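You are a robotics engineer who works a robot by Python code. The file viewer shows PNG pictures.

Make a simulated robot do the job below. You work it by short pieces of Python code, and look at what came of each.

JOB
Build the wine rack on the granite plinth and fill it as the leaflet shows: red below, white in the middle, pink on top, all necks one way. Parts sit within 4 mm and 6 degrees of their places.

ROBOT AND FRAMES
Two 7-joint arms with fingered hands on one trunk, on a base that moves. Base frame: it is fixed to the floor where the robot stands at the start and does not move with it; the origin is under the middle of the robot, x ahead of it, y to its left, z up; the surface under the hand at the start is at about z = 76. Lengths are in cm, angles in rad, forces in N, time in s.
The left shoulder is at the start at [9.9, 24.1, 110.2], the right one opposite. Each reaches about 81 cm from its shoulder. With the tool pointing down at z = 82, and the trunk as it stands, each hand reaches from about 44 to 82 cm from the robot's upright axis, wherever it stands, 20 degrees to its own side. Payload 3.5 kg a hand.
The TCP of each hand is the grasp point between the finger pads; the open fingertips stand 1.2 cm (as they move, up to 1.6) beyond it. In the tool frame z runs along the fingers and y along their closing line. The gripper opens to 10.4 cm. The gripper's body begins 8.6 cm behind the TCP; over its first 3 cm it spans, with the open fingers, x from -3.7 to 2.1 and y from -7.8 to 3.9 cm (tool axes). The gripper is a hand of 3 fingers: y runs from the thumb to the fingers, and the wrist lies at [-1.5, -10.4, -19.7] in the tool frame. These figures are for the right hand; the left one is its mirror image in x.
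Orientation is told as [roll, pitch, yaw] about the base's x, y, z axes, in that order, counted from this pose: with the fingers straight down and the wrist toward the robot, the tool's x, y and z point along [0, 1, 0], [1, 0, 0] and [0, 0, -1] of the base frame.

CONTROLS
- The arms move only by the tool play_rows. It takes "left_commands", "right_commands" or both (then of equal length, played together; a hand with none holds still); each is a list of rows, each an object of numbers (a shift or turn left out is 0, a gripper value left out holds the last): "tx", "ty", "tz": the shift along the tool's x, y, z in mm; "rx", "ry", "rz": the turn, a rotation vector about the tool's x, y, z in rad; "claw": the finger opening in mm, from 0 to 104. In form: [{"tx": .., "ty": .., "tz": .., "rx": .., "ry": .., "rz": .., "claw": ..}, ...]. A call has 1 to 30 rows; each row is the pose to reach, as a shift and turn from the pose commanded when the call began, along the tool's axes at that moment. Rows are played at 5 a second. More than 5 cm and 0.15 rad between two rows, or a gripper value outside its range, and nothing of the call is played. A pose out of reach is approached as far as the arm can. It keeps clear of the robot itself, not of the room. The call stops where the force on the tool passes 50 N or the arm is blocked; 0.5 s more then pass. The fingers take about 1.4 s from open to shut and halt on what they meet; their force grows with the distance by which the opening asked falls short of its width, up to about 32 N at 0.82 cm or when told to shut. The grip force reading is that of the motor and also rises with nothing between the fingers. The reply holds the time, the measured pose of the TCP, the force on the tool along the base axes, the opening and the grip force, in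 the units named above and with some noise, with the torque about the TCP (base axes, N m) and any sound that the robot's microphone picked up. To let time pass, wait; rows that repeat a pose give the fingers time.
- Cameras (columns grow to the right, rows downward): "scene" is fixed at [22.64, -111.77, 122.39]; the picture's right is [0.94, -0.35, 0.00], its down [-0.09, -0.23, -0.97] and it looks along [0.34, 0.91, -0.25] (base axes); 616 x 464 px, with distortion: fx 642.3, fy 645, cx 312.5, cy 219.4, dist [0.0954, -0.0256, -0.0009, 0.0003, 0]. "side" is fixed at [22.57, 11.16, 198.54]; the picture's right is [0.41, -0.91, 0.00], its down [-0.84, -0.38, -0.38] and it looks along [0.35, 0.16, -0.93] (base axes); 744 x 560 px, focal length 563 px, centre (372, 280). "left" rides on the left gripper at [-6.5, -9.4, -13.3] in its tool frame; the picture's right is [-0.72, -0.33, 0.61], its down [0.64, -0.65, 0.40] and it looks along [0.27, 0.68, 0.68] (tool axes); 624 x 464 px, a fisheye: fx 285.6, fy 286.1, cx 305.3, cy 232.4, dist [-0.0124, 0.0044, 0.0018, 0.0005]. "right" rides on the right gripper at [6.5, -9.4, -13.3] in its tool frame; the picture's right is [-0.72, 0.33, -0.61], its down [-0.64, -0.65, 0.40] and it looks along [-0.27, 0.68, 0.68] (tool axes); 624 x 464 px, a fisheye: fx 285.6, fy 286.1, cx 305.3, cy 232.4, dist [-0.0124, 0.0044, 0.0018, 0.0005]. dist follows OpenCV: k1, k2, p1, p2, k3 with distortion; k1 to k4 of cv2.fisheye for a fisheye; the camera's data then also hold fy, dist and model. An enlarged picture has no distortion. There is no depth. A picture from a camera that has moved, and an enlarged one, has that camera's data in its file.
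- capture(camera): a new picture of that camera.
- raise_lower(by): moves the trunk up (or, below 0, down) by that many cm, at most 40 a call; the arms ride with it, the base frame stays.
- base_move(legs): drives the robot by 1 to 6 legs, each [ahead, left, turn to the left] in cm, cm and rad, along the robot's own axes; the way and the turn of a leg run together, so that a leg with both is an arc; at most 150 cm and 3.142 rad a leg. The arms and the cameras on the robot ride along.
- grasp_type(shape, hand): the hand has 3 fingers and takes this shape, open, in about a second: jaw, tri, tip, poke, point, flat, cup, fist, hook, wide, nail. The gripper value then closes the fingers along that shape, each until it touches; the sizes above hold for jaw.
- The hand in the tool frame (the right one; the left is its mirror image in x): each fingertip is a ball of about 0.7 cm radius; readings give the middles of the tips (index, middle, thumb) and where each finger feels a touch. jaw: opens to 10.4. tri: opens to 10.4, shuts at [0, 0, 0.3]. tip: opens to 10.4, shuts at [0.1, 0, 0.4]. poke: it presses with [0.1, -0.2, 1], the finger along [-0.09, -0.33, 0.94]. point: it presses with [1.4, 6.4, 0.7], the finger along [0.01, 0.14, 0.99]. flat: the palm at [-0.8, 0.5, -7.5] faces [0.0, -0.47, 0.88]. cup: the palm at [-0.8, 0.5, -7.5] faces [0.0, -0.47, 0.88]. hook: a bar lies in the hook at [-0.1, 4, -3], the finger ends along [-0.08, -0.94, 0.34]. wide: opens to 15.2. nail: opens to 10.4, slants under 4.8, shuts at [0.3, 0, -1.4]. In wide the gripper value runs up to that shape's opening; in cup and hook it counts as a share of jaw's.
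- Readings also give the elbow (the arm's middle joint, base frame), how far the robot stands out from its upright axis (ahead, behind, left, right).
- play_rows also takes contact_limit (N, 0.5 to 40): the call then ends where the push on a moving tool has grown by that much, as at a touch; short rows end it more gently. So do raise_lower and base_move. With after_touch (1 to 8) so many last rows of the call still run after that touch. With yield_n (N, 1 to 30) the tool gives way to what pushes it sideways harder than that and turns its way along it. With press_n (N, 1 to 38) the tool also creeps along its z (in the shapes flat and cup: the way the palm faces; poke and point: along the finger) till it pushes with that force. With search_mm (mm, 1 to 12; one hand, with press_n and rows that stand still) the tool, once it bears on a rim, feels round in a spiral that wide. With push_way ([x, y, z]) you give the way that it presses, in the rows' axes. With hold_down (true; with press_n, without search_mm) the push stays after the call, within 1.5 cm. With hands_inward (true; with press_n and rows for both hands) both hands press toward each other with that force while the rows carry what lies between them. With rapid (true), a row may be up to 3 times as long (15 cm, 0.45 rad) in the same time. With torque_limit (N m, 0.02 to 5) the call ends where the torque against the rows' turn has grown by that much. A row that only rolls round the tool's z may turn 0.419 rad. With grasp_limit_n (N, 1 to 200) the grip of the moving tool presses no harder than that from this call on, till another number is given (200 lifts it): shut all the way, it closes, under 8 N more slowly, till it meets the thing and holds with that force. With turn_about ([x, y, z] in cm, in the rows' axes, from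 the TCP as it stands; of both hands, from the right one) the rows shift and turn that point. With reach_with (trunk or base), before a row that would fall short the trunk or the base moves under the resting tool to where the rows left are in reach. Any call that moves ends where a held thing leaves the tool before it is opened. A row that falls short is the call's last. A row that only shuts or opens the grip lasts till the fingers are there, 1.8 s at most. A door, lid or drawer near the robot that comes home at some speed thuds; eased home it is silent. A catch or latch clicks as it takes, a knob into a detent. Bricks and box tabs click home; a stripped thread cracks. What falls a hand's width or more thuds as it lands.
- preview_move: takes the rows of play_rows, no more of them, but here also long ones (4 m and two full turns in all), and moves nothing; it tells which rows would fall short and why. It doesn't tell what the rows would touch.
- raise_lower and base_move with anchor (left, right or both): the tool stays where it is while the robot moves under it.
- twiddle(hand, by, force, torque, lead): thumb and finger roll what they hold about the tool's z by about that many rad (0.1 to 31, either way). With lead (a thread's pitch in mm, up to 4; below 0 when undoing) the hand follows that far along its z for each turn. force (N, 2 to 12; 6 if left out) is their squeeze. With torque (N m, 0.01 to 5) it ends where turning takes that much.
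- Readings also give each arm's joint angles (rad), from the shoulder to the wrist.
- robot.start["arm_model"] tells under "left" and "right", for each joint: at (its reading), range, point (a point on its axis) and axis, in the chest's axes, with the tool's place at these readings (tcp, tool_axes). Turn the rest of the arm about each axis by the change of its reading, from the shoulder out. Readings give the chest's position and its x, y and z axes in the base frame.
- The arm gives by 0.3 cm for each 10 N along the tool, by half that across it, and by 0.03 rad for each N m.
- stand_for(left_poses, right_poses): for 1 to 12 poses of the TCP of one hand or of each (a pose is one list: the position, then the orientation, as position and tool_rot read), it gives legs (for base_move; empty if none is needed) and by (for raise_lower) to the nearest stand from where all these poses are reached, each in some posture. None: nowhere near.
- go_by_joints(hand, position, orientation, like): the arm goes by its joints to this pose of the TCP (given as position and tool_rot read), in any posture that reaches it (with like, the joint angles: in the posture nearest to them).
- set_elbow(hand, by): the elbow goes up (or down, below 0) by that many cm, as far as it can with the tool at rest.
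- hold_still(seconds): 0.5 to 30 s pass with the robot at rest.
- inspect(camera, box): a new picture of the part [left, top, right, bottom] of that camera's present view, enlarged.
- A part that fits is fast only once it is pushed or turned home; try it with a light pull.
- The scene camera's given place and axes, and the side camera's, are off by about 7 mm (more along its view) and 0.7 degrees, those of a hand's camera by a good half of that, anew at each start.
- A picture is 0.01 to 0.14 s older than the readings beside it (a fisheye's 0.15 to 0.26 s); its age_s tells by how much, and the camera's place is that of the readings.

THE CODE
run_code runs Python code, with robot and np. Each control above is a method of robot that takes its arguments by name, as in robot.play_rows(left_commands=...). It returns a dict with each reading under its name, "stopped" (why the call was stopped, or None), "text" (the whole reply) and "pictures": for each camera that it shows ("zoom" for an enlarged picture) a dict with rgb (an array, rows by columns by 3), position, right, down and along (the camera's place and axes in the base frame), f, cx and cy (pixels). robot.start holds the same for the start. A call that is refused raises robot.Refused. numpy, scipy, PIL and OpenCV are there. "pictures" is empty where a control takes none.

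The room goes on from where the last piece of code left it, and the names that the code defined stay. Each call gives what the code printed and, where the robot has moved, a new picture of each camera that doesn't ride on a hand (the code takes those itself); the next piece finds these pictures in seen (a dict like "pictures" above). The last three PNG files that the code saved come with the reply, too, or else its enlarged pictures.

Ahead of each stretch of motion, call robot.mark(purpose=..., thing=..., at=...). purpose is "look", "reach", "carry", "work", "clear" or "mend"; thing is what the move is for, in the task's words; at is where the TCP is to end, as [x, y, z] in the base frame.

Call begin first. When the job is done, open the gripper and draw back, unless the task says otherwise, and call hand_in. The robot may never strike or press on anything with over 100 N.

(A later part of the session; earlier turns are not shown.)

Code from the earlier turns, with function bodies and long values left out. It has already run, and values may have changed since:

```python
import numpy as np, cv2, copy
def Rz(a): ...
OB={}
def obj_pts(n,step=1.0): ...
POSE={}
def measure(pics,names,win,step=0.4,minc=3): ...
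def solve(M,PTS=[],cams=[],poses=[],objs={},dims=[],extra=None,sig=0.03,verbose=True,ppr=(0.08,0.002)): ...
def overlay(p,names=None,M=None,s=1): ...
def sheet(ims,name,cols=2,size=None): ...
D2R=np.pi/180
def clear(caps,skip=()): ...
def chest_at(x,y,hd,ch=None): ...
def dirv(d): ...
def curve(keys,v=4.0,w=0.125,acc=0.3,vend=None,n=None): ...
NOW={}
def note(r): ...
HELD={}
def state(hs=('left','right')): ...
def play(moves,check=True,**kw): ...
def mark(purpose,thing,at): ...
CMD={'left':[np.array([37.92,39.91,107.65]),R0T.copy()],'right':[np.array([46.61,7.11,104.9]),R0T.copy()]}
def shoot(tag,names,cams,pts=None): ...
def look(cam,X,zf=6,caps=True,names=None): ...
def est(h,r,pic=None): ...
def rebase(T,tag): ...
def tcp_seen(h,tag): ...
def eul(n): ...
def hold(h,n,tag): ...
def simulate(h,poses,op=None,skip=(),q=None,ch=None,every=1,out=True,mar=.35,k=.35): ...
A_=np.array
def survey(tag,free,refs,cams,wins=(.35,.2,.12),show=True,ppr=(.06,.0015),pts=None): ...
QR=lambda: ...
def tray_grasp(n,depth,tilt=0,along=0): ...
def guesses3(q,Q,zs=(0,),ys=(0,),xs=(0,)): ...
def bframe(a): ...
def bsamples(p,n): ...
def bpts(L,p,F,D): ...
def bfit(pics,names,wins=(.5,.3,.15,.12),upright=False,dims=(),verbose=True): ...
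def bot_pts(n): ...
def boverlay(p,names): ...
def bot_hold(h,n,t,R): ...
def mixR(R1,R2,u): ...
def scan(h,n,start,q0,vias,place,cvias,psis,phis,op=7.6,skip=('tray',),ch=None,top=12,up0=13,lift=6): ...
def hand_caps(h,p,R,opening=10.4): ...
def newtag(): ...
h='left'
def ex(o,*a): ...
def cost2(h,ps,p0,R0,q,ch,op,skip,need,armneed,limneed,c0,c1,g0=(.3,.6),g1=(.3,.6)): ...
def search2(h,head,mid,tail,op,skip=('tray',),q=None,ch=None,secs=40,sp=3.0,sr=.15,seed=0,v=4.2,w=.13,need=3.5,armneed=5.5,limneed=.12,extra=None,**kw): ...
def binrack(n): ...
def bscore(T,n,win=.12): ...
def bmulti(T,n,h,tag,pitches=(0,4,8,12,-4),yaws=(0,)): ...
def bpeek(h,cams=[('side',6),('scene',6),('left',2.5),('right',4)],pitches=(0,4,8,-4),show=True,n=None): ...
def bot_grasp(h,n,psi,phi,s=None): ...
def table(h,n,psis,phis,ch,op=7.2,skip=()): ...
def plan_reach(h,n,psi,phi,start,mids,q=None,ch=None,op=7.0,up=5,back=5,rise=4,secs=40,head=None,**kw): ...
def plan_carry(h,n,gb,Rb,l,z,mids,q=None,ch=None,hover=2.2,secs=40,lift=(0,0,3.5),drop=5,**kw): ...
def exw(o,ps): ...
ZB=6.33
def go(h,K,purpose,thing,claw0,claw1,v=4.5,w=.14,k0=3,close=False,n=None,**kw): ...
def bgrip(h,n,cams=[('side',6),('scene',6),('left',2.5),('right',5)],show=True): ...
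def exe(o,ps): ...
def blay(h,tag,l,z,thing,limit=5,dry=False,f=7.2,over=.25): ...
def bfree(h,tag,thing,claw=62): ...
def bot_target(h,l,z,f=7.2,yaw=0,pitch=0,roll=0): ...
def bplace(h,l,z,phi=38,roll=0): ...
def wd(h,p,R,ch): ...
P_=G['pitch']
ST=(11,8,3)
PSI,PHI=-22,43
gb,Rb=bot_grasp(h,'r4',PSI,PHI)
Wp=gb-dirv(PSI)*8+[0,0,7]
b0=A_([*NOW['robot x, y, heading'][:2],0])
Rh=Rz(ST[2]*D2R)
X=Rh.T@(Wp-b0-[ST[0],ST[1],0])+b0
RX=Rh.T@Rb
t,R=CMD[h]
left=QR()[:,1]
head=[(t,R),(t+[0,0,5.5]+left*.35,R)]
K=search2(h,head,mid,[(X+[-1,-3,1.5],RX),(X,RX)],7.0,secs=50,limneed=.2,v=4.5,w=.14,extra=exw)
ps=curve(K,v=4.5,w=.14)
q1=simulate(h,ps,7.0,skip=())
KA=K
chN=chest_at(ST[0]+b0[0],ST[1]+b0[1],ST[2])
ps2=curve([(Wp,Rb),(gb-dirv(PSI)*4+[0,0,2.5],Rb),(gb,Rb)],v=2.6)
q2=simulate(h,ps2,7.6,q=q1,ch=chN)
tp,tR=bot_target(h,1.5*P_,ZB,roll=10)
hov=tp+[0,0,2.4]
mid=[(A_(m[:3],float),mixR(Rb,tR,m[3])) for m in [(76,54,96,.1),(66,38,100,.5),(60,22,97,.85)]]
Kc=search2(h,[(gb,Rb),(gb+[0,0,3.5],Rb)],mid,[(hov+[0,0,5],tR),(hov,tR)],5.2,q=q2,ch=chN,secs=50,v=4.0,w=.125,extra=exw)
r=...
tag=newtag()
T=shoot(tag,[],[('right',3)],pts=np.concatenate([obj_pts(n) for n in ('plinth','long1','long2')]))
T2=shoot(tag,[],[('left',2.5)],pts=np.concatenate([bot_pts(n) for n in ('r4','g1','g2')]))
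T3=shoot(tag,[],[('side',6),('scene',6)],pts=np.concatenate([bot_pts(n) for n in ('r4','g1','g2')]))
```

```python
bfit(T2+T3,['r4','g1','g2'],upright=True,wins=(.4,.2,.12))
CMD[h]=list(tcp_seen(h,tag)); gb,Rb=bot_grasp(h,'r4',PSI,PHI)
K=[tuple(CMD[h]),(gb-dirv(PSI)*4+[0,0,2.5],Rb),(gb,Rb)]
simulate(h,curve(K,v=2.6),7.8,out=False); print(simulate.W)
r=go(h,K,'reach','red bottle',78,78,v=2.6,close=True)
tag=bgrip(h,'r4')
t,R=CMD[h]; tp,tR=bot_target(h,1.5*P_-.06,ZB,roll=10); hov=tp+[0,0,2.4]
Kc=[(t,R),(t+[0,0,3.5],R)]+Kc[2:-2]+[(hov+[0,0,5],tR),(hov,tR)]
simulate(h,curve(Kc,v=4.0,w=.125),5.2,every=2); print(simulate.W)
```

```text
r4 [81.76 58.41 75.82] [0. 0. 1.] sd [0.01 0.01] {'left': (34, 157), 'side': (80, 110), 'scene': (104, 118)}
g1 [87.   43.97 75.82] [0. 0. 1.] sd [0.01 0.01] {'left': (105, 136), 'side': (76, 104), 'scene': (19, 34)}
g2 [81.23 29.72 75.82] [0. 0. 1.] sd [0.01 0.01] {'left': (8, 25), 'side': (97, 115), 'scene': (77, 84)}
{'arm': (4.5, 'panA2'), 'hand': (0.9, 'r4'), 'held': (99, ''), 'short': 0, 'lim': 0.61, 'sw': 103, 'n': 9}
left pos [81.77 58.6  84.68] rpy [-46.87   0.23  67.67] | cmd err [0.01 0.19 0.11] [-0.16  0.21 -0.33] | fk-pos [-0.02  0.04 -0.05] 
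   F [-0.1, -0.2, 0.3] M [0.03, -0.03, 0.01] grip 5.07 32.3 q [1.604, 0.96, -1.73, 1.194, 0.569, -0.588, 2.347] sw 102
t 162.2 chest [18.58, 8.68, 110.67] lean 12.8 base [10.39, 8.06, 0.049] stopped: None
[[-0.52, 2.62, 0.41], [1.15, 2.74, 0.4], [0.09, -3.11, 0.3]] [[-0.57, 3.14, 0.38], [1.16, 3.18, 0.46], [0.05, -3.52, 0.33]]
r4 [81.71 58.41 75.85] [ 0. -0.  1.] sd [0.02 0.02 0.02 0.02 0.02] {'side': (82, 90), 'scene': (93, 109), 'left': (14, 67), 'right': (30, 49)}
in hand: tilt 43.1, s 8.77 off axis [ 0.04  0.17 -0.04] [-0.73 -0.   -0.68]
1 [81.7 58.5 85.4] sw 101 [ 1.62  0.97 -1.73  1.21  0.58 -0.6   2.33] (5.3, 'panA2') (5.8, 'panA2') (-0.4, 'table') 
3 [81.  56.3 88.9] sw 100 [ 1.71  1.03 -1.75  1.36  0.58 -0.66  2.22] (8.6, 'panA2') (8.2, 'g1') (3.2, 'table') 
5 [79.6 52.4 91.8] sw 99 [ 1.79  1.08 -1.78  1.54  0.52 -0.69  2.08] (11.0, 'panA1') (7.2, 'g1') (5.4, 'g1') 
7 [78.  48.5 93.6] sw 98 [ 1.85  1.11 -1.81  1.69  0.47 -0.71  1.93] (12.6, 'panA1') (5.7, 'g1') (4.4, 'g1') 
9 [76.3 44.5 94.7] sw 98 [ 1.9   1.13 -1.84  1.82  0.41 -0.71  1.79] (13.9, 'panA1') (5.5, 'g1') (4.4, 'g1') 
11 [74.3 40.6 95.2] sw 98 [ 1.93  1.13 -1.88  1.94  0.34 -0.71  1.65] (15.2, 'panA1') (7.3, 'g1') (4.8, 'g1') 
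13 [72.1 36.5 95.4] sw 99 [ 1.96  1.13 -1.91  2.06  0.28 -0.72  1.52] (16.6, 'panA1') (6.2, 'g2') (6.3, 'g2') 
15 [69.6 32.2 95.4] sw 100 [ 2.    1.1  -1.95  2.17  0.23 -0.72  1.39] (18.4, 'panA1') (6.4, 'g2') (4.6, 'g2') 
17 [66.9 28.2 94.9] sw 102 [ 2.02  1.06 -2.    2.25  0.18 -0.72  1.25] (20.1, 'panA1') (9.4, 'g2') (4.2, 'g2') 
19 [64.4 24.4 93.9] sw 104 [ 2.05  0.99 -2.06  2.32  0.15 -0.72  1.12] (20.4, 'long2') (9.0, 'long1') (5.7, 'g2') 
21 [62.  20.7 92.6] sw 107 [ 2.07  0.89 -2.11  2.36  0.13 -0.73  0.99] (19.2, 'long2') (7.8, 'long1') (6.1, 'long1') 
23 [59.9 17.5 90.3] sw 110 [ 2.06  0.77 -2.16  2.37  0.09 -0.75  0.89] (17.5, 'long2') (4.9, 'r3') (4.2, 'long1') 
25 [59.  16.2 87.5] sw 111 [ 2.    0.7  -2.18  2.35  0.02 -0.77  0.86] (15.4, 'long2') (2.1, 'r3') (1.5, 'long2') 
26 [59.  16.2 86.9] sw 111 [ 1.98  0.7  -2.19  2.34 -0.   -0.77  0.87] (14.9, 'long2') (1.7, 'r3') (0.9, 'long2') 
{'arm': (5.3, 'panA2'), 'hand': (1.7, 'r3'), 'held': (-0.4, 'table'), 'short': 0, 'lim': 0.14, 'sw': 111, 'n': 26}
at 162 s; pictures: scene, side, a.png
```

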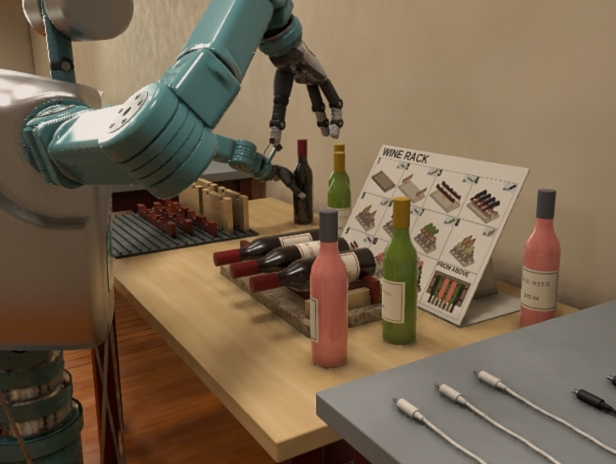

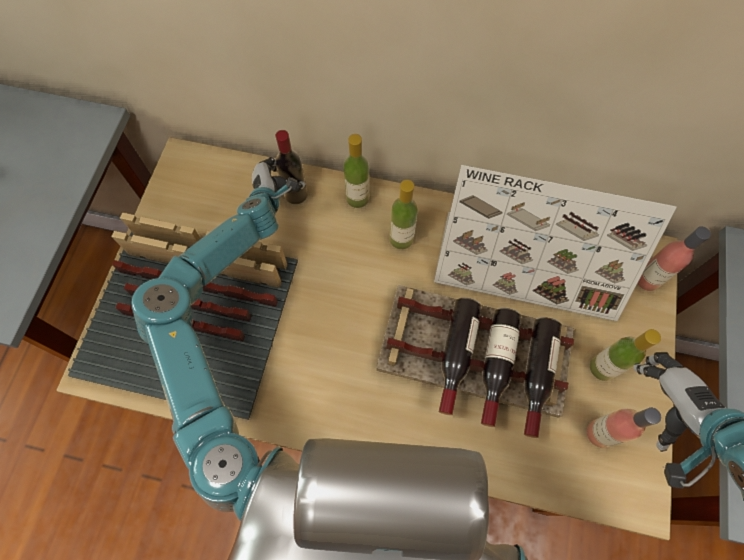

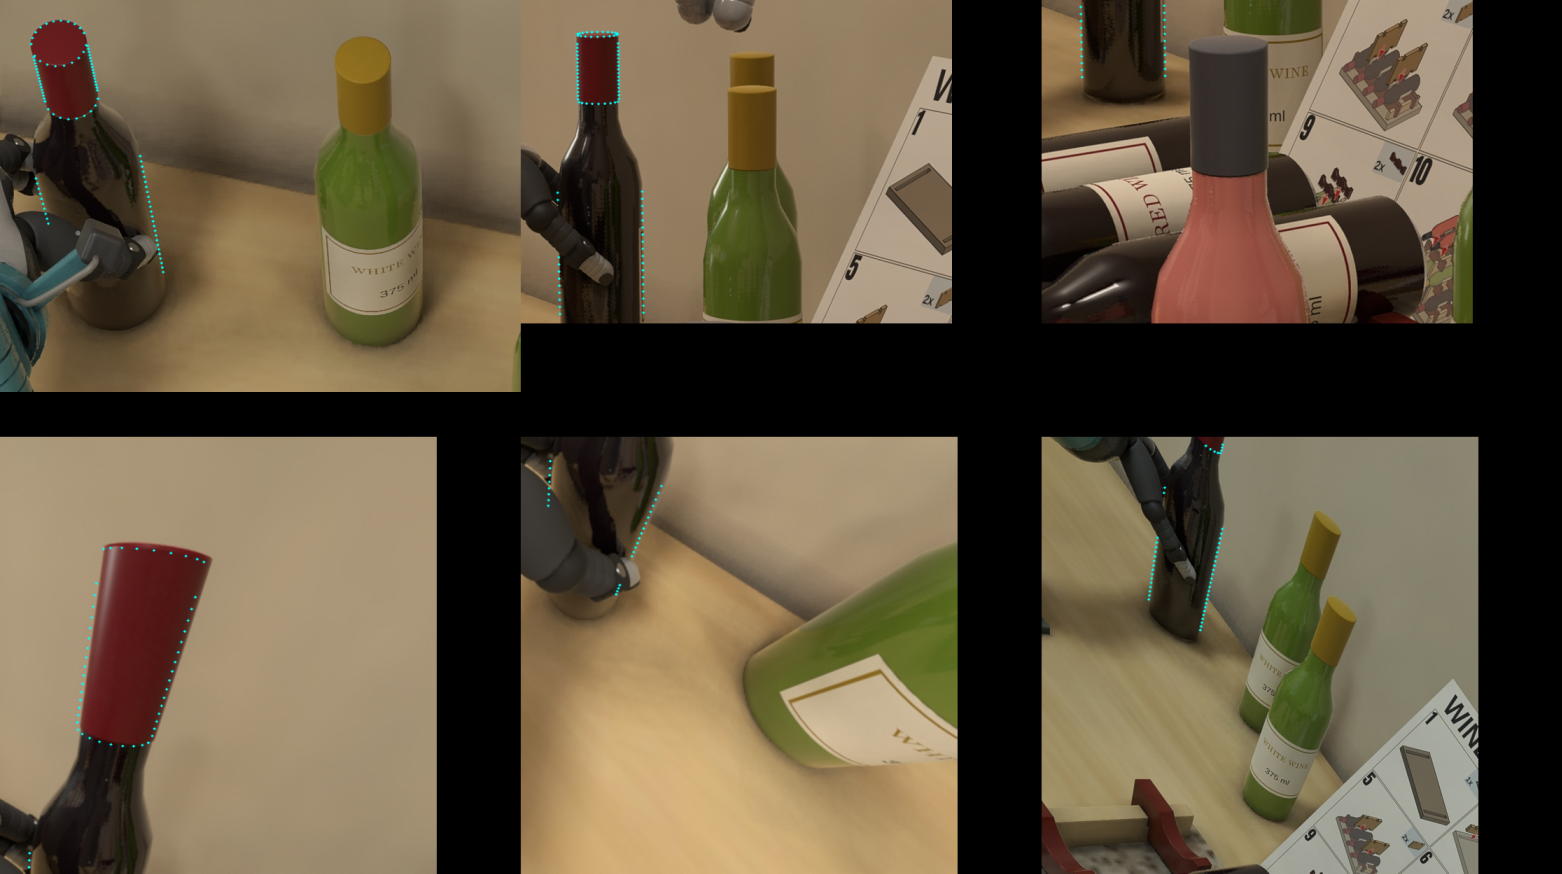

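```python
r=go(h,Kc,'carry','red bottle',0,0,v=4.0,w=.125)
tag=bpeek(h,pitches=(0,4,-4,8))
```

```text
left pos [59.28 15.92 86.57] rpy [ 43.26 -10.08 -79.7 ] | cmd err [ 0.26 -0.28 -0.36] [-0.04 -0.24  0.48] | fk-pos [-0.08 -0.01  0.08] 
   F [-0.7, 0.2, -6.7] M [0.0, -0.06, 0.03] grip 4.14 32.0 q [1.998, 0.674, -2.21, 2.342, -0.021, -0.792, 0.908] sw 113
t 167.9 chest [18.68, 8.57, 110.44] lean 12.9 base [10.39, 8.06, 0.049] stopped: None
[[-0.55, 2.54, 0.37], [1.09, 2.57, 0.45], [0.0, -3.1, 0.34]] [[-0.7, 2.98, 0.38], [1.09, 3.01, 0.37], [0.05, -3.52, 0.33]]
[(212, 294), (112, 187), (221, 291), (108, 188)]
   {'side135': (219, 0.027), 'scene135': (21, 0.022), 'left135': (252, 0.025), 'right135': (126, 0.028)}
r4 [67.64 17.73 86.47] [-0.98 -0.18 -0.01] sd [0.01 0.01 0.01 0.01 0.01] {'side': (74, 85), 'scene': (74, 77), 'left': (64, 81), 'right': (51, 93)}
r4 base [ 7.18 12.62  8.36] rear rail [12.59  8.32] front rail [12.45  8.18] yaw 0.8 pitch -0.8
in hand: tilt 42.3, s 8.69 off axis [ 0.1   0.17 -0.11]
at 168 s; pictures: scene, side, a.png
```

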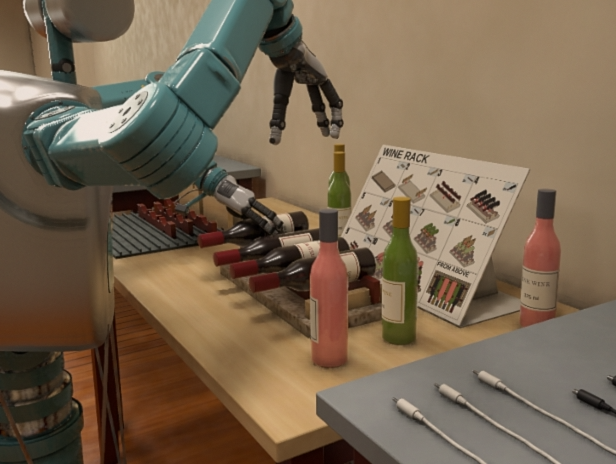

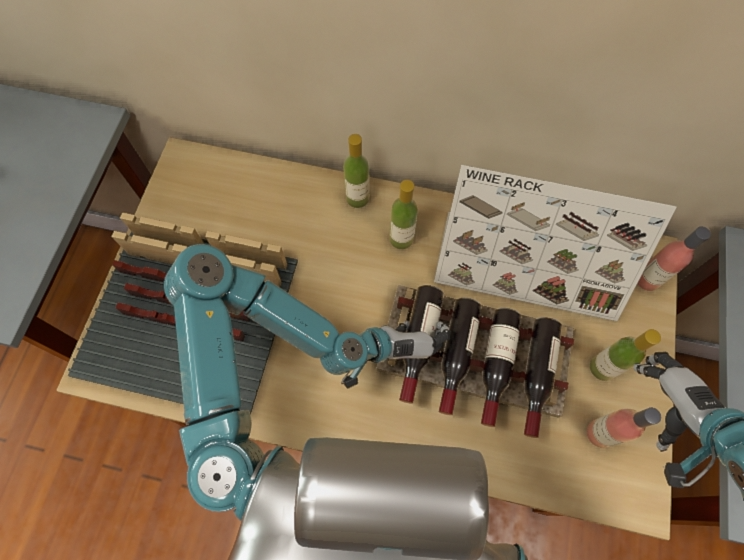

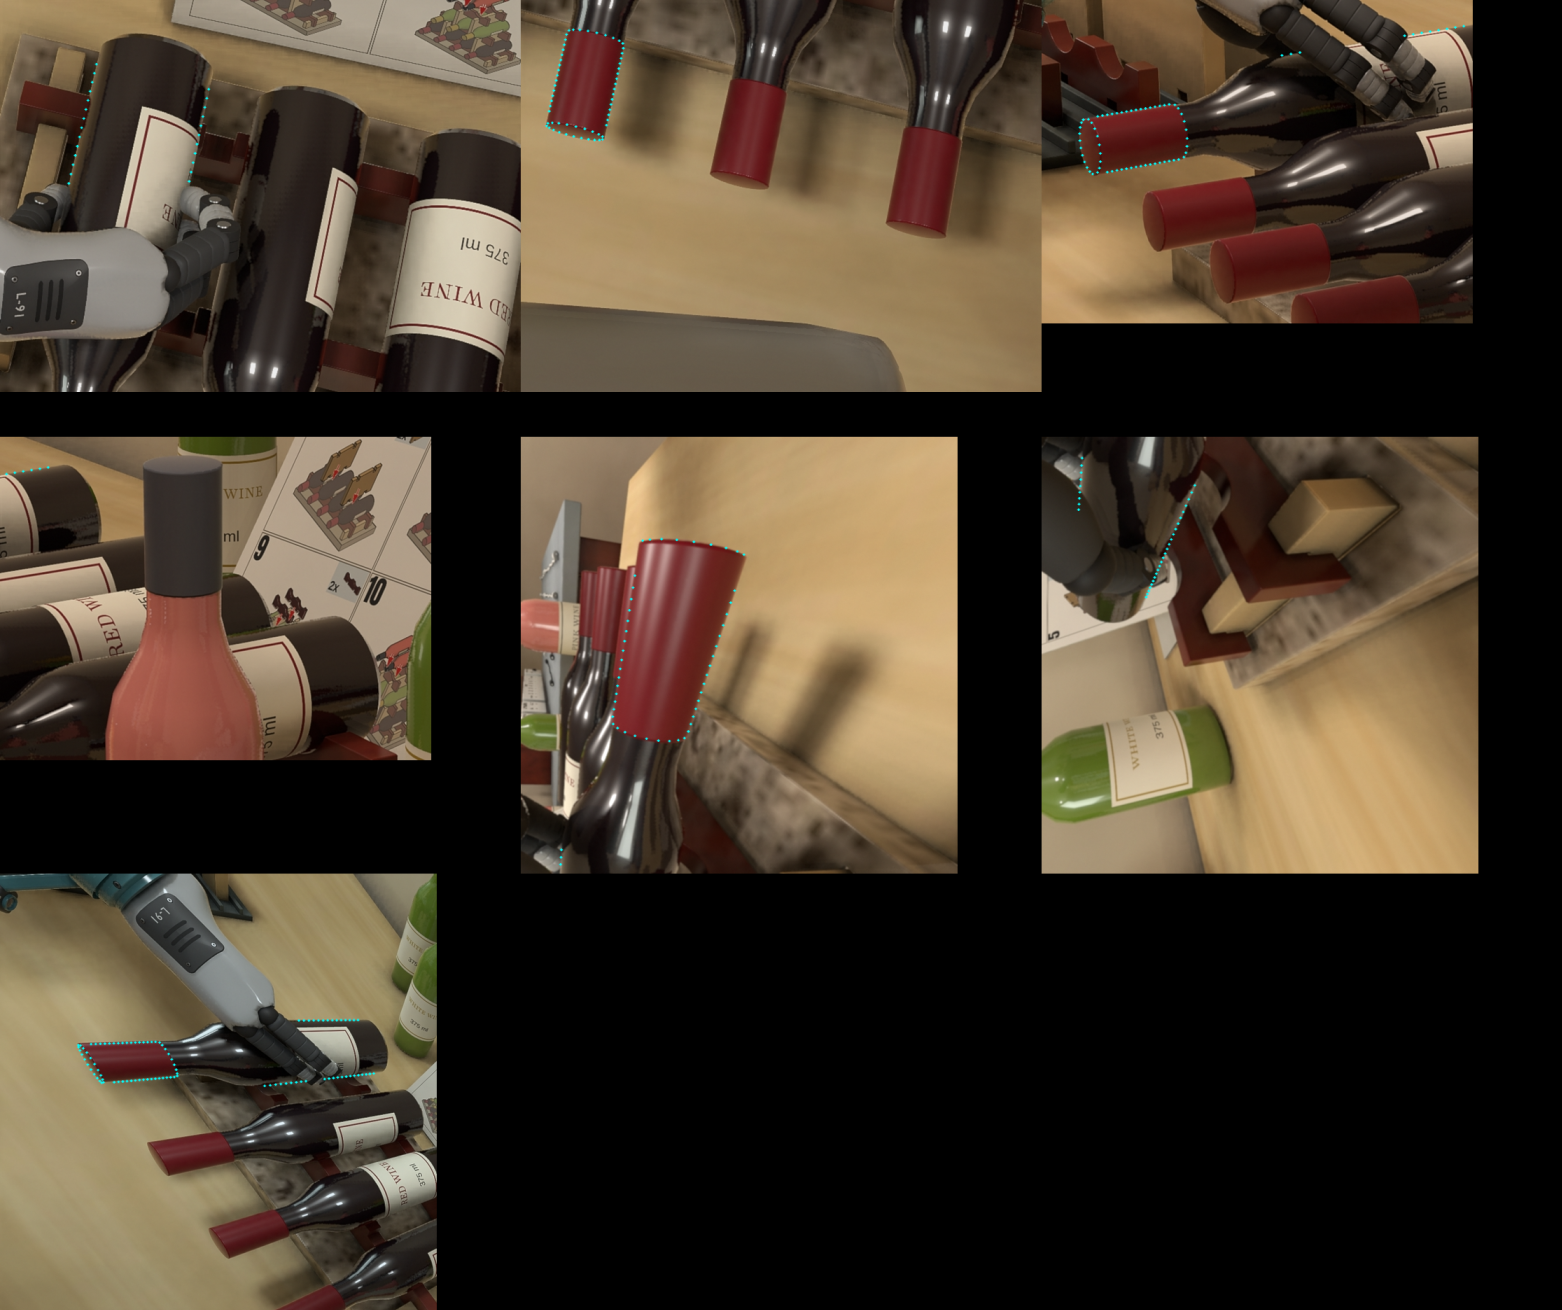

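```python
def blay(h,tag,l,z,thing,limit=5,dry=False,f=7.2,over=.25,roll=0):
    t,R=tcp_seen(h,tag); CMD[h]=[t,R]; tp,tR=bot_target(h,l,z,f=f,roll=roll); H=t[2]-tp[2]
    ps=curve([(t,R),(tp+[0,0,max(H*.55,.7)],tR),(tp+[0,0,.5],tR)],v=1.0,w=.05)+[(tp+[0,0,zz],tR) for zz in(.2,0,-over)]
    simulate(h,ps,5.0,skip=(),out=False); print(simulate.W)
    if dry: return
    mark('carry',thing,tp); r=play({h:(ps,0)},contact_limit=limit); state([h]); print(r.get(h+'_touch')); return r
r=blay(h,tag,1.5*P_-.06,ZB,'red bottle',roll=10)
tag=bpeek(h,pitches=(0,3),show=False); sheet([boverlay(p,['r4']) for p in bpeek.T][:3],'a.png',3,size=.5)
```

```text
{'arm': (12.9, 'long2'), 'hand': (0.7, 'r3'), 'held': (-1.7, 'long2'), 'short': 0, 'lim': 0.17, 'sw': 112, 'n': 8}
left pos [59.13 16.27 84.68] rpy [ 42.51  -9.57 -80.67] | cmd err [0.03 0.04 0.3 ] [ 0.45 -0.08 -0.24] | fk-pos [ 0.15 -0.06  0.02] 
   F [0.6, -1.1, -2.9] M [0.0, -0.03, 0.03] grip 4.15 32.7 q [1.957, 0.682, -2.225, 2.311, -0.068, -0.754, 0.908] sw 113
t 169.8 chest [18.8, 8.57, 110.28] lean 13.0 base [10.39, 8.06, 0.049] stopped: None
[[-0.56, 2.58, 0.38], [1.15, 2.66, 0.48], [0.01, -3.08, 0.33]]
[(209, 290), (209, 290)]
   {'side136': (227, 0.026), 'scene136': (44, 0.021), 'left136': (229, 0.032), 'right136': (139, 0.028)}
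r4 [67.7  17.83 84.39] [-0.99 -0.16  0.01] sd [0.01 0.01 0.01 0.01 0.01] {'side': (78, 84), 'scene': (65, 68), 'left': (61, 75), 'right': (69, 96)}
r4 base [ 7.25 12.71  6.28] rear rail [12.73  6.29] front rail [12.8   6.36] yaw -0.5 pitch 0.4
in hand: tilt 42.9, s 8.71 off axis [ 0.08  0.19 -0.09]
at 170 s; pictures: scene, side, a.png
```

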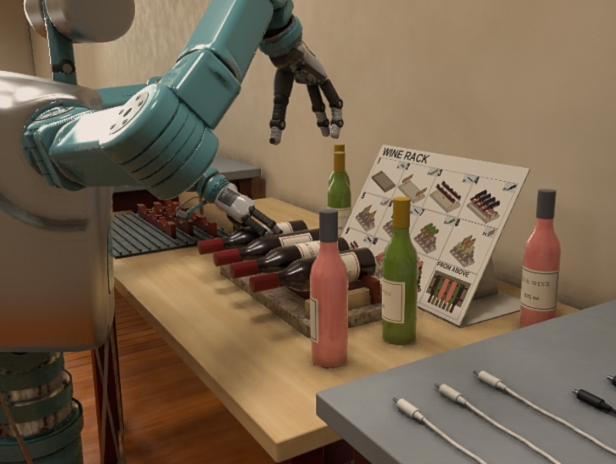

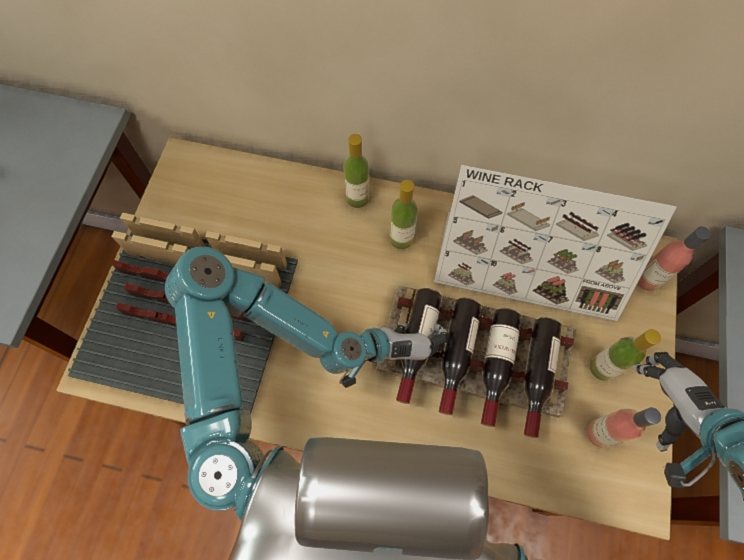

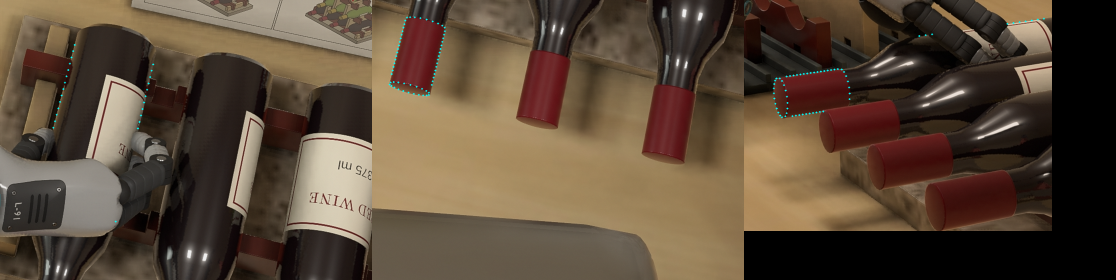

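```python
def bfree(h,tag,thing,claw=62,side=0.):
    CMD[h]=list(tcp_seen(h,tag)); n=HELD.pop(h)[0]; mark('clear',thing,CMD[h][0]); t,R=CMD[h]
    ps=[(t,R)]+([(t-R[:,1]*side,R)] if side else [])
    r=play({h:(ps,claw)},check=False); state([h]); print(r.get(h+'_touch'),r[h+'_fingertips'])
    tag=bpeek(h,n=n,pitches=(0,),show=False); CMD[h]=list(tcp_seen(h,tag)); return tag
tag=bfree(h,tag,'red bottle',63)
ims=[look('side',OB[n]['p']+[0,0,6],5) for n in ('panA1','panB1')]+[look('scene',OB['panA1']['p']+[0,0,6],5)]
sheet([overlay(p) for p in ims],'a.png',3,size=.7)
```

```text
left pos [59.23 16.24 84.57] rpy [ 42.28  -9.63 -80.56] | cmd err [ 0.11 -0.04 -0.03] [-0.06  0.17  0.08] | fk-pos [ 0.05  0.01 -0.13] 
   F [0.1, -0.7, -0.4] M [-0.02, 0.01, 0.01] grip 6.4 0.1 q [1.951, 0.681, -2.225, 2.306, -0.068, -0.752, 0.908] sw 113
t 171.2 chest [18.78, 8.58, 110.28] lean 13.0 base [10.39, 8.06, 0.049] stopped: None
None [[-0.63, 3.9, 0.4], [1.07, 3.88, 0.37], [0.02, -3.99, 0.29]]
[(178, 309)]
   {'side137': (217, 0.026), 'scene137': (44, 0.022), 'left137': (221, 0.027), 'right137': (127, 0.03)}
r4 [67.7  17.82 84.38] [-0.99 -0.17  0.  ] sd [0.01 0.01 0.01 0.01 0.01] {'side': (88, 92), 'scene': (65, 66), 'left': (60, 68), 'right': (71, 88)}
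r4 base [ 7.26 12.7   6.26] rear rail [12.7   6.27] front rail [12.71  6.3 ] yaw -0.1 pitch 0.2
at 171 s; pictures: scene, side, a.png
```

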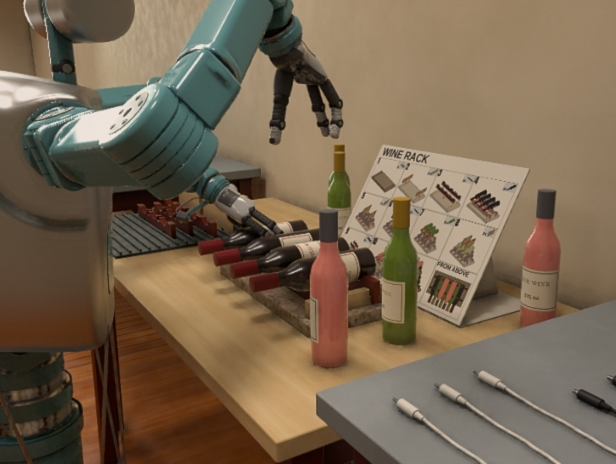

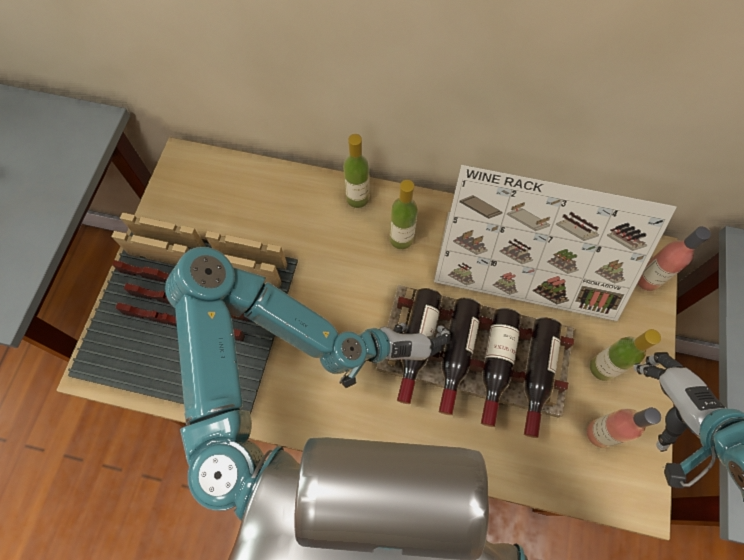

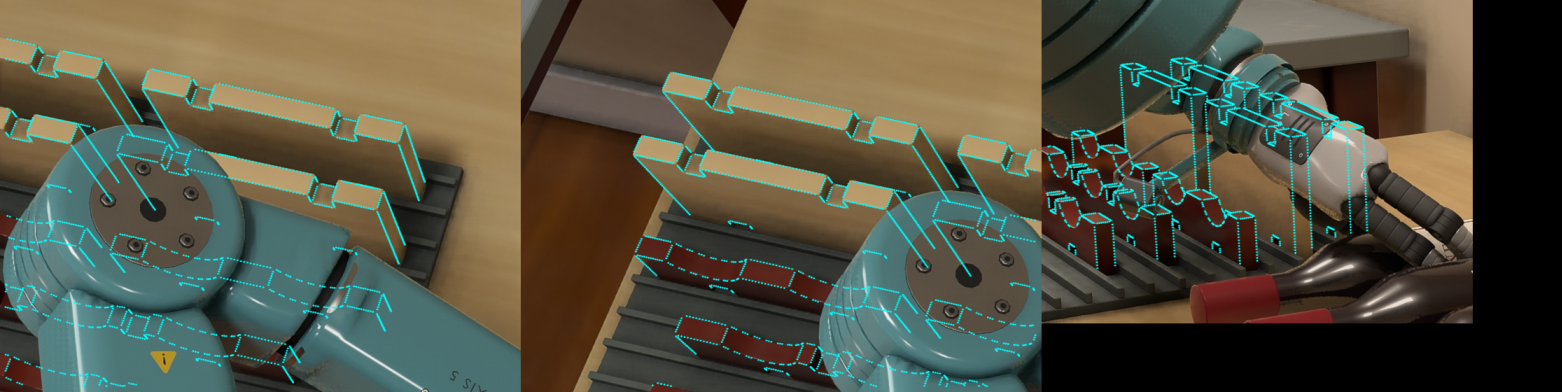

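```python
t,R=CMD[h]; gp,Rg=tray_grasp('panA2',.9); pre=gp+[0,0,3.0]
head=[(t,R),(t+[0,0,5.5]+left*.3,R)]
mid=[(A_([60,26,97.]),mixR(R,Rg,.3)),(A_([61,46,99.]),mixR(R,Rg,.8))]
K=search2(h,head,mid,[(pre+[0,0,5],Rg),(pre,Rg)],4.0,secs=45,limneed=.18,v=4.5,w=.14,extra=exw)
ps=curve(K,v=4.5,w=.14); q1=simulate(h,ps,[6.3]*4+[2.4]*(len(ps)-4),skip=()); print(simulate.W); KA=K
for o in (2.2,2.4,2.6):
    print(o,[clear(hand_caps(h,gp+Rg[:,1]*dy,Rg,o),('panA2','tray')) for dy in (0,.15,.3)])
```

```text
cost 28.5 -> 7.9 in 102 rounds {'hand': -1.1, 'held': 99, 'arm': 12.0, 'body': 13.7} {'hand': 1.3, 'held': 99, 'arm': 17.5, 'body': 22.6}
   via [70.4 26.  94.3] [ 25. -11. -45.]
   via [68.2 40.7 96.8] [ 4. -5. -2.]
1 [59.1 16.4 85.2] sw 112 [ 1.98  0.69 -2.22  2.32 -0.04 -0.75  0.9 ] (12.6, 'r4') (0.0, 'r4') 
2 [59.5 16.8 87.1] sw 113 [ 2.05  0.7  -2.22  2.34  0.03 -0.74  0.9 ] (13.9, 'r4') (0.7, 'r4') 
3 [60.9 18.1 89.7] sw 114 [ 2.15  0.73 -2.22  2.33  0.17 -0.71  0.91] (15.8, 'r4') (2.2, 'r4') 
4 [63.3 20.1 91.4] sw 115 [ 2.23  0.74 -2.23  2.28  0.33 -0.67  0.93] (17.4, 'r4') (3.5, 'r4') 
5 [65.6 22.  92.4] sw 116 [ 2.29  0.73 -2.24  2.2   0.47 -0.65  0.94] (18.7, 'r4') (4.5, 'r4') 
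6 [67.4 24.1 93.2] sw 117 [ 2.33  0.74 -2.25  2.13  0.6  -0.64  0.94] (20.0, 'r4') (6.1, 'r4') 
7 [68.5 26.3 93.9] sw 118 [ 2.36  0.75 -2.26  2.08  0.73 -0.65  0.93] (21.5, 'r4') (8.2, 'r4') 
8 [69.2 28.6 94.6] sw 117 [ 2.39  0.77 -2.27  2.04  0.84 -0.67  0.93] (22.7, 'g2') (7.2, 'g2') 
9 [69.5 31.  95.1] sw 116 [ 2.41  0.81 -2.27  2.01  0.94 -0.7   0.92] (22.9, 'g2') (6.5, 'g2') 
10 [69.3 33.4 95.6] sw 114 [ 2.43  0.85 -2.26  1.99  1.03 -0.75  0.93] (23.5, 'g2') (6.8, 'g2') 
11 [68.8 36.1 95.9] sw 112 [ 2.45  0.91 -2.26  1.98  1.11 -0.8   0.93] (24.4, 'g2') (8.3, 'g2') 
12 [68.  39.5 96.1] sw 109 [ 2.47  0.99 -2.26  1.96  1.18 -0.86  0.91] (24.7, 'panA1') (10.7, 'g2') 
13 [66.9 43.6 96. ] sw 105 [ 2.49  1.09 -2.26  1.94  1.24 -0.91  0.87] (24.1, 'panA1') (11.2, 'panA2') 
14 [65.6 47.7 95.5] sw 101 [ 2.5   1.19 -2.26  1.92  1.27 -0.95  0.8 ] (23.5, 'panA1') (8.7, 'panA2') 
15 [64.2 51.7 94.8] sw 97 [ 2.51  1.3  -2.26  1.89  1.3  -0.97  0.71] (23.0, 'panA1') (7.2, 'panA2') 
16 [62.9 55.3 93.7] sw 94 [ 2.5   1.38 -2.25  1.85  1.31 -0.99  0.62] (22.2, 'panA1') (6.1, 'panA2') 
17 [62.  57.9 92.1] sw 93 [ 2.47  1.44 -2.25  1.81  1.31 -0.97  0.57] (20.9, 'panA1') (4.7, 'panA2') 
18 [61.5 59.2 90.4] sw 94 [ 2.43  1.46 -2.25  1.79  1.3  -0.93  0.55] (19.3, 'panA1') (3.0, 'panA2') 
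19 [61.4 59.6 89. ] sw 95 [ 2.39  1.47 -2.25  1.78  1.28 -0.9   0.56] (18.0, 'panA1') (1.8, 'panA2') 
20 [61.4 59.6 88.4] sw 96 [ 2.37  1.47 -2.25  1.78  1.27 -0.88  0.56] (17.5, 'panA1') (1.3, 'panA2') 
{'arm': (12.6, 'r4'), 'hand': (0.0, 'r4'), 'held': (99, ''), 'short': 0, 'lim': 0.17, 'sw': 96, 'n': 20}
2.2 [(0.2, 'panA1'), (0.4, 'panA1'), (0.5, 'panA1')]
2.4 [(0.1, 'panA1'), (0.3, 'panA1'), (0.4, 'panA1')]
2.6 [(0.1, 'panA1'), (0.2, 'panA1'), (0.4, 'panA1')]
at 171 s; pictures: none, as the robot has not moved
```

```python
mid=[(A_([62,26,96.]),mixR(R,Rg,.3)),(A_([63,44,98.]),mixR(R,Rg,.8))]
K=search2(h,head,mid,[(pre+[0,0,5]+Rg[:,1]*.15,Rg),(pre+Rg[:,1]*.15,Rg)],6.3,secs=40,limneed=.1,v=4.5,w=.14,extra=exw)
ps=curve(K,v=4.5,w=.14); q1=simulate(h,ps,[6.3]*4+[2.4]*(len(ps)-4),skip=(),every=2); print(simulate.W)
if simulate.W['lim']>=.08 and simulate.W['hand'][0]>=-.05 and simulate.W['arm'][0]>5:
    r=go(h,K,'reach','panel',63,24,k0=4)
    tag=newtag(); survey(tag,{n:[0,1,3,5] for n in ('panA2','panA1')},['panB1','panB2','shortA','mid2'],[('side',6),('scene',6),('left',3)])
    for n in ('panA2','panA1'): print(n,OB[n]['p'],eul(n))
    print(tcp_seen(h,tag)[0])
```

```text
cost 7.7 -> 7.6 in 88 rounds {'hand': 0.1, 'held': 99, 'arm': 12.0, 'body': 13.7} {'hand': 0.9, 'held': 99, 'arm': 17.5, 'body': 22.6}
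   via [62.  25.4 96.8] [ 35. -13. -58.]
   via [63.3 39.3 98.5] [ 12. -14. -16.]
1 [59.1 16.4 85.3] sw 112 [ 1.98  0.69 -2.22  2.33 -0.04 -0.75  0.9 ] (12.6, 'r4') (0.0, 'r4') 
3 [59.6 18.3 90.5] sw 114 [ 2.17  0.75 -2.23  2.39  0.16 -0.73  0.89] (17.0, 'r4') (2.8, 'r4') 
5 [61.4 24.3 95.4] sw 113 [ 2.39  0.89 -2.25  2.41  0.45 -0.74  0.89] (22.5, 'r4') (8.4, 'r4') 
7 [62.4 29.7 97.2] sw 109 [ 2.49  1.02 -2.26  2.38  0.67 -0.79  0.88] (25.9, 'r4') (13.0, 'r4') 
9 [62.9 35.1 97.8] sw 104 [ 2.53  1.14 -2.26  2.32  0.86 -0.85  0.88] (26.3, 'panA1') (13.9, 'g2') 
11 [62.9 42.  97.4] sw 98 [ 2.56  1.27 -2.26  2.21  1.04 -0.92  0.8 ] (25.3, 'panA1') (12.4, 'panA1') 
13 [62.3 50.6 95.6] sw 92 [ 2.55  1.41 -2.25  2.03  1.2  -0.98  0.66] (23.7, 'panA1') (8.0, 'panA1') 
15 [61.7 57.6 92.4] sw 92 [ 2.49  1.46 -2.25  1.84  1.29 -0.97  0.56] (21.2, 'panA1') (5.0, 'panA2') 
17 [61.5 59.6 89. ] sw 96 [ 2.4   1.46 -2.26  1.77  1.29 -0.9   0.56] (18.0, 'panA1') (1.7, 'panA2') 
18 [61.5 59.6 88.4] sw 96 [ 2.37  1.46 -2.25  1.77  1.28 -0.88  0.56] (17.5, 'panA1') (1.2, 'panA2') 
{'arm': (12.6, 'r4'), 'hand': (0.0, 'r4'), 'held': (99, ''), 'short': 0, 'lim': 0.1, 'sw': 97, 'n': 18}
left pos [61.62 59.6  88.11] rpy [-0.17 -0.17 11.  ] | cmd err [ 0.08 -0.02 -0.33] [-0.14 -0.2  -0.08] | fk-pos [-0.06 -0.02  0.11] 
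   F [-0.2, 0.0, -0.2] M [-0.03, 0.01, 0.01] grip 2.49 0.1 q [2.19, 1.459, -2.096, 1.759, 1.258, -0.859, 0.569] sw 97
t 175.3 chest [18.44, 8.6, 111.01] lean 12.5 base [10.39, 8.06, 0.049] stopped: None
None [[-0.61, 1.95, 0.4], [1.11, 1.83, 0.33], [-0.01, -1.94, 0.28]]
   {'side138': (331, 0.021), 'scene138': (293, 0.028), 'left138': (851, 0.023)}
[('left138', array([ 0.01,  0.06, -0.03]), array([ 0.05, -0.06,  0.11]))]
panA2 [61.36 59.58 76.6 ] [  0.16  -0.   101.32]
panA1 [56.75 58.67 76.6 ] [  0.19  -0.   101.44]
[61.57 59.65 88.17]
at 175 s; pictures: scene, side, a.png
```

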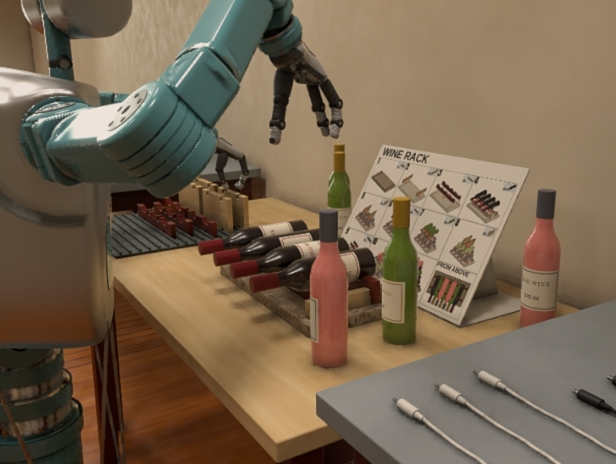

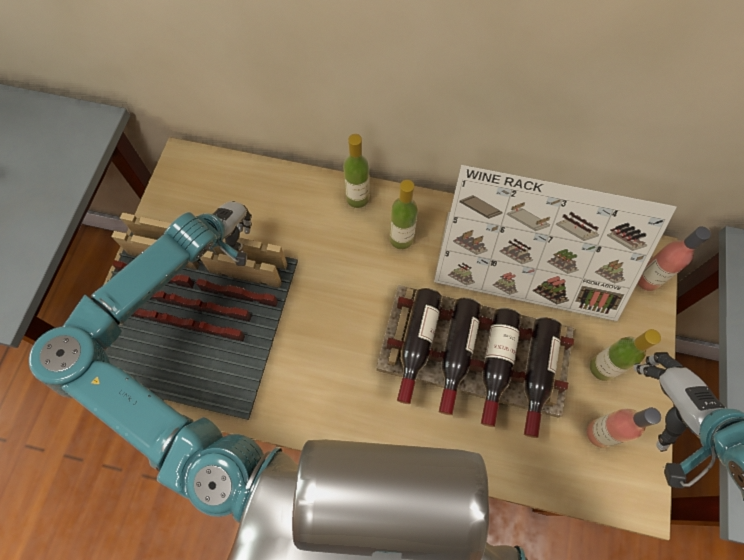

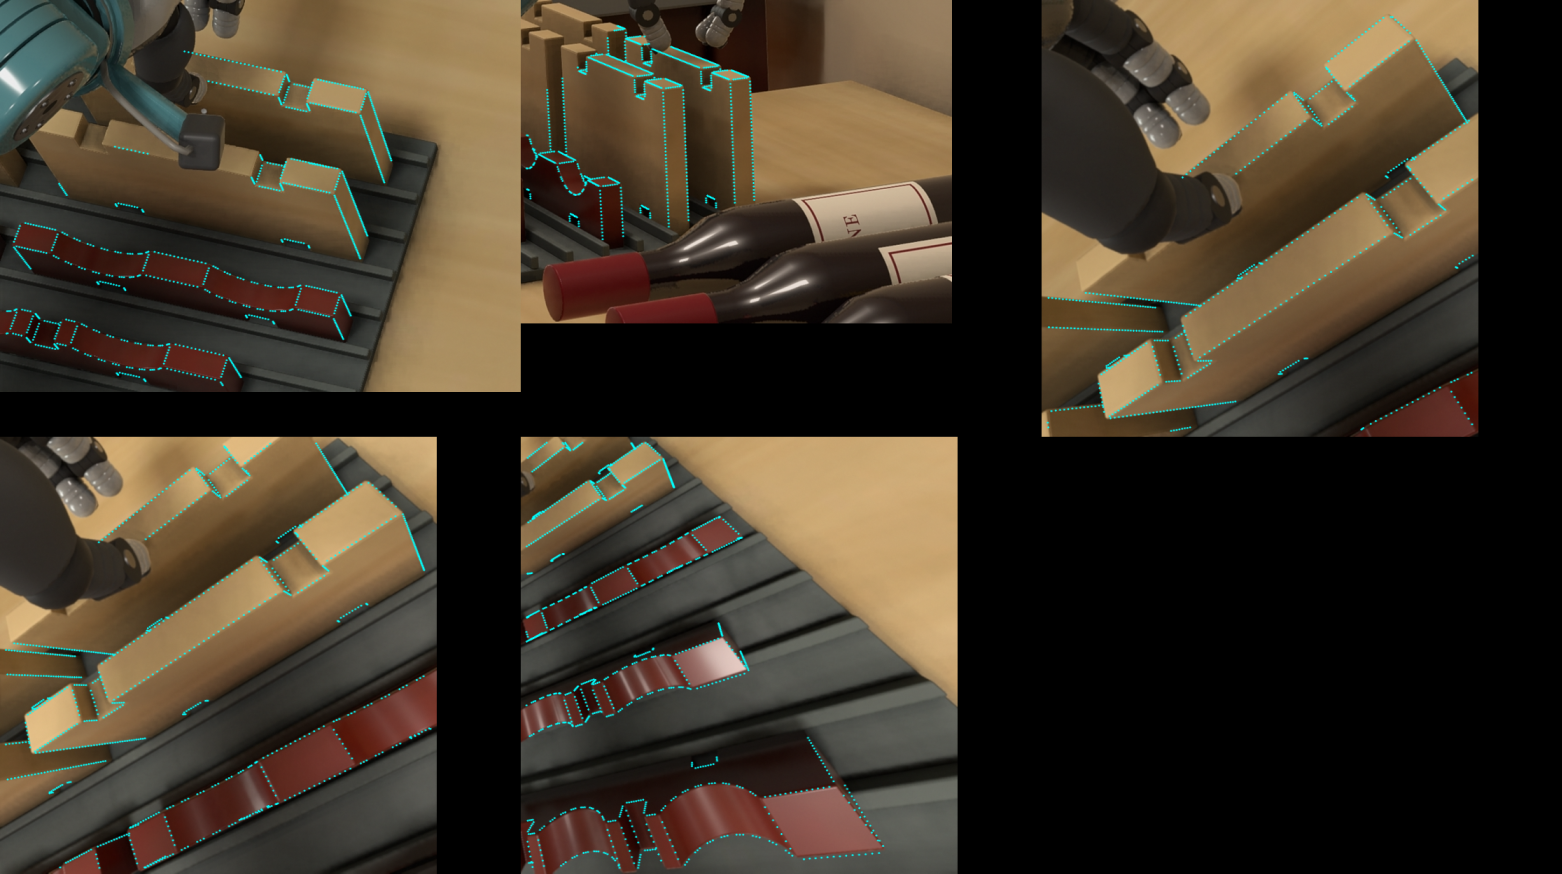

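```python
def pgrab(h,tag,n,thing,depth=.9,off=.15,claw=24,tilt=0,lim=14):
    gp,Rg=tray_grasp(n,depth,tilt); CMD[h]=list(tcp_seen(h,tag)); p0=CMD[h][0]; g1=gp+Rg[:,1]*off; g2=gp+Rg[:,1]*off*.3
    ps=curve([tuple(CMD[h]),(g1+(p0-g1)*[0,0,.6],Rg),(g1,Rg)],v=1.6); mark('reach',thing,gp)
    r=play({h:(ps+[(g2,Rg),(g2,Rg)],[claw]*len(ps)+[claw-4,0])},grasp_limit_n=lim); state([h]); print(r.get(h+'_touch'),r[h+'_fingertips']); return r
r=pgrab(h,tag,'panA2','panel')
tag=newtag(); survey(tag,{'panA2':range(6),'panA1':[0,1,3,5]},['panB1','panB2','shortA','mid2'],[('side',6),('scene',6),('left',3)])
for n in ('panA2','panA1'): print(n,OB[n]['p'],eul(n))
hold(h,'panA2',tag); CMD[h]=list(tcp_seen(h,tag))
```

```text
left pos [61.47 59.38 85.62] rpy [-0.11  0.06 11.57] | cmd err [ 0.07 -0.21  0.18] [-0.12  0.03  0.26] | fk-pos [ 0.01  0.02 -0.01] 
   F [0.1, 0.2, 0.2] M [-0.02, -0.05, 0.01] grip 1.59 14.4 q [2.129, 1.45, -2.1, 1.761, 1.208, -0.81, 0.623] sw 99
t 178.1 chest [18.55, 8.61, 110.66] lean 12.7 base [10.39, 8.06, 0.049] stopped: None
[[-0.63, 0.79, 0.25], [1.1, 0.79, 0.25], [-0.04, -0.69, 0.14]] [[-0.57, 1.35, 0.37], [1.17, 1.4, 0.29], [-0.17, -1.24, 0.24]]
   {'side139': (317, 0.022), 'scene139': (246, 0.025), 'left139': (1261, 0.028)}
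[('left139', array([-0.03,  0.08, -0.07]), array([ 0.07, -0.03,  0.09]))]
panA2 [61.38 59.6  76.6 ] [  1.02   0.01 101.29]
panA1 [56.74 58.68 76.6 ] [  0.25  -0.   101.42]
in hand [ 0.11 -0.05  8.96] [ 0.96 -0.06  0.3 ]
at 178 s; pictures: scene, side, a.png
```

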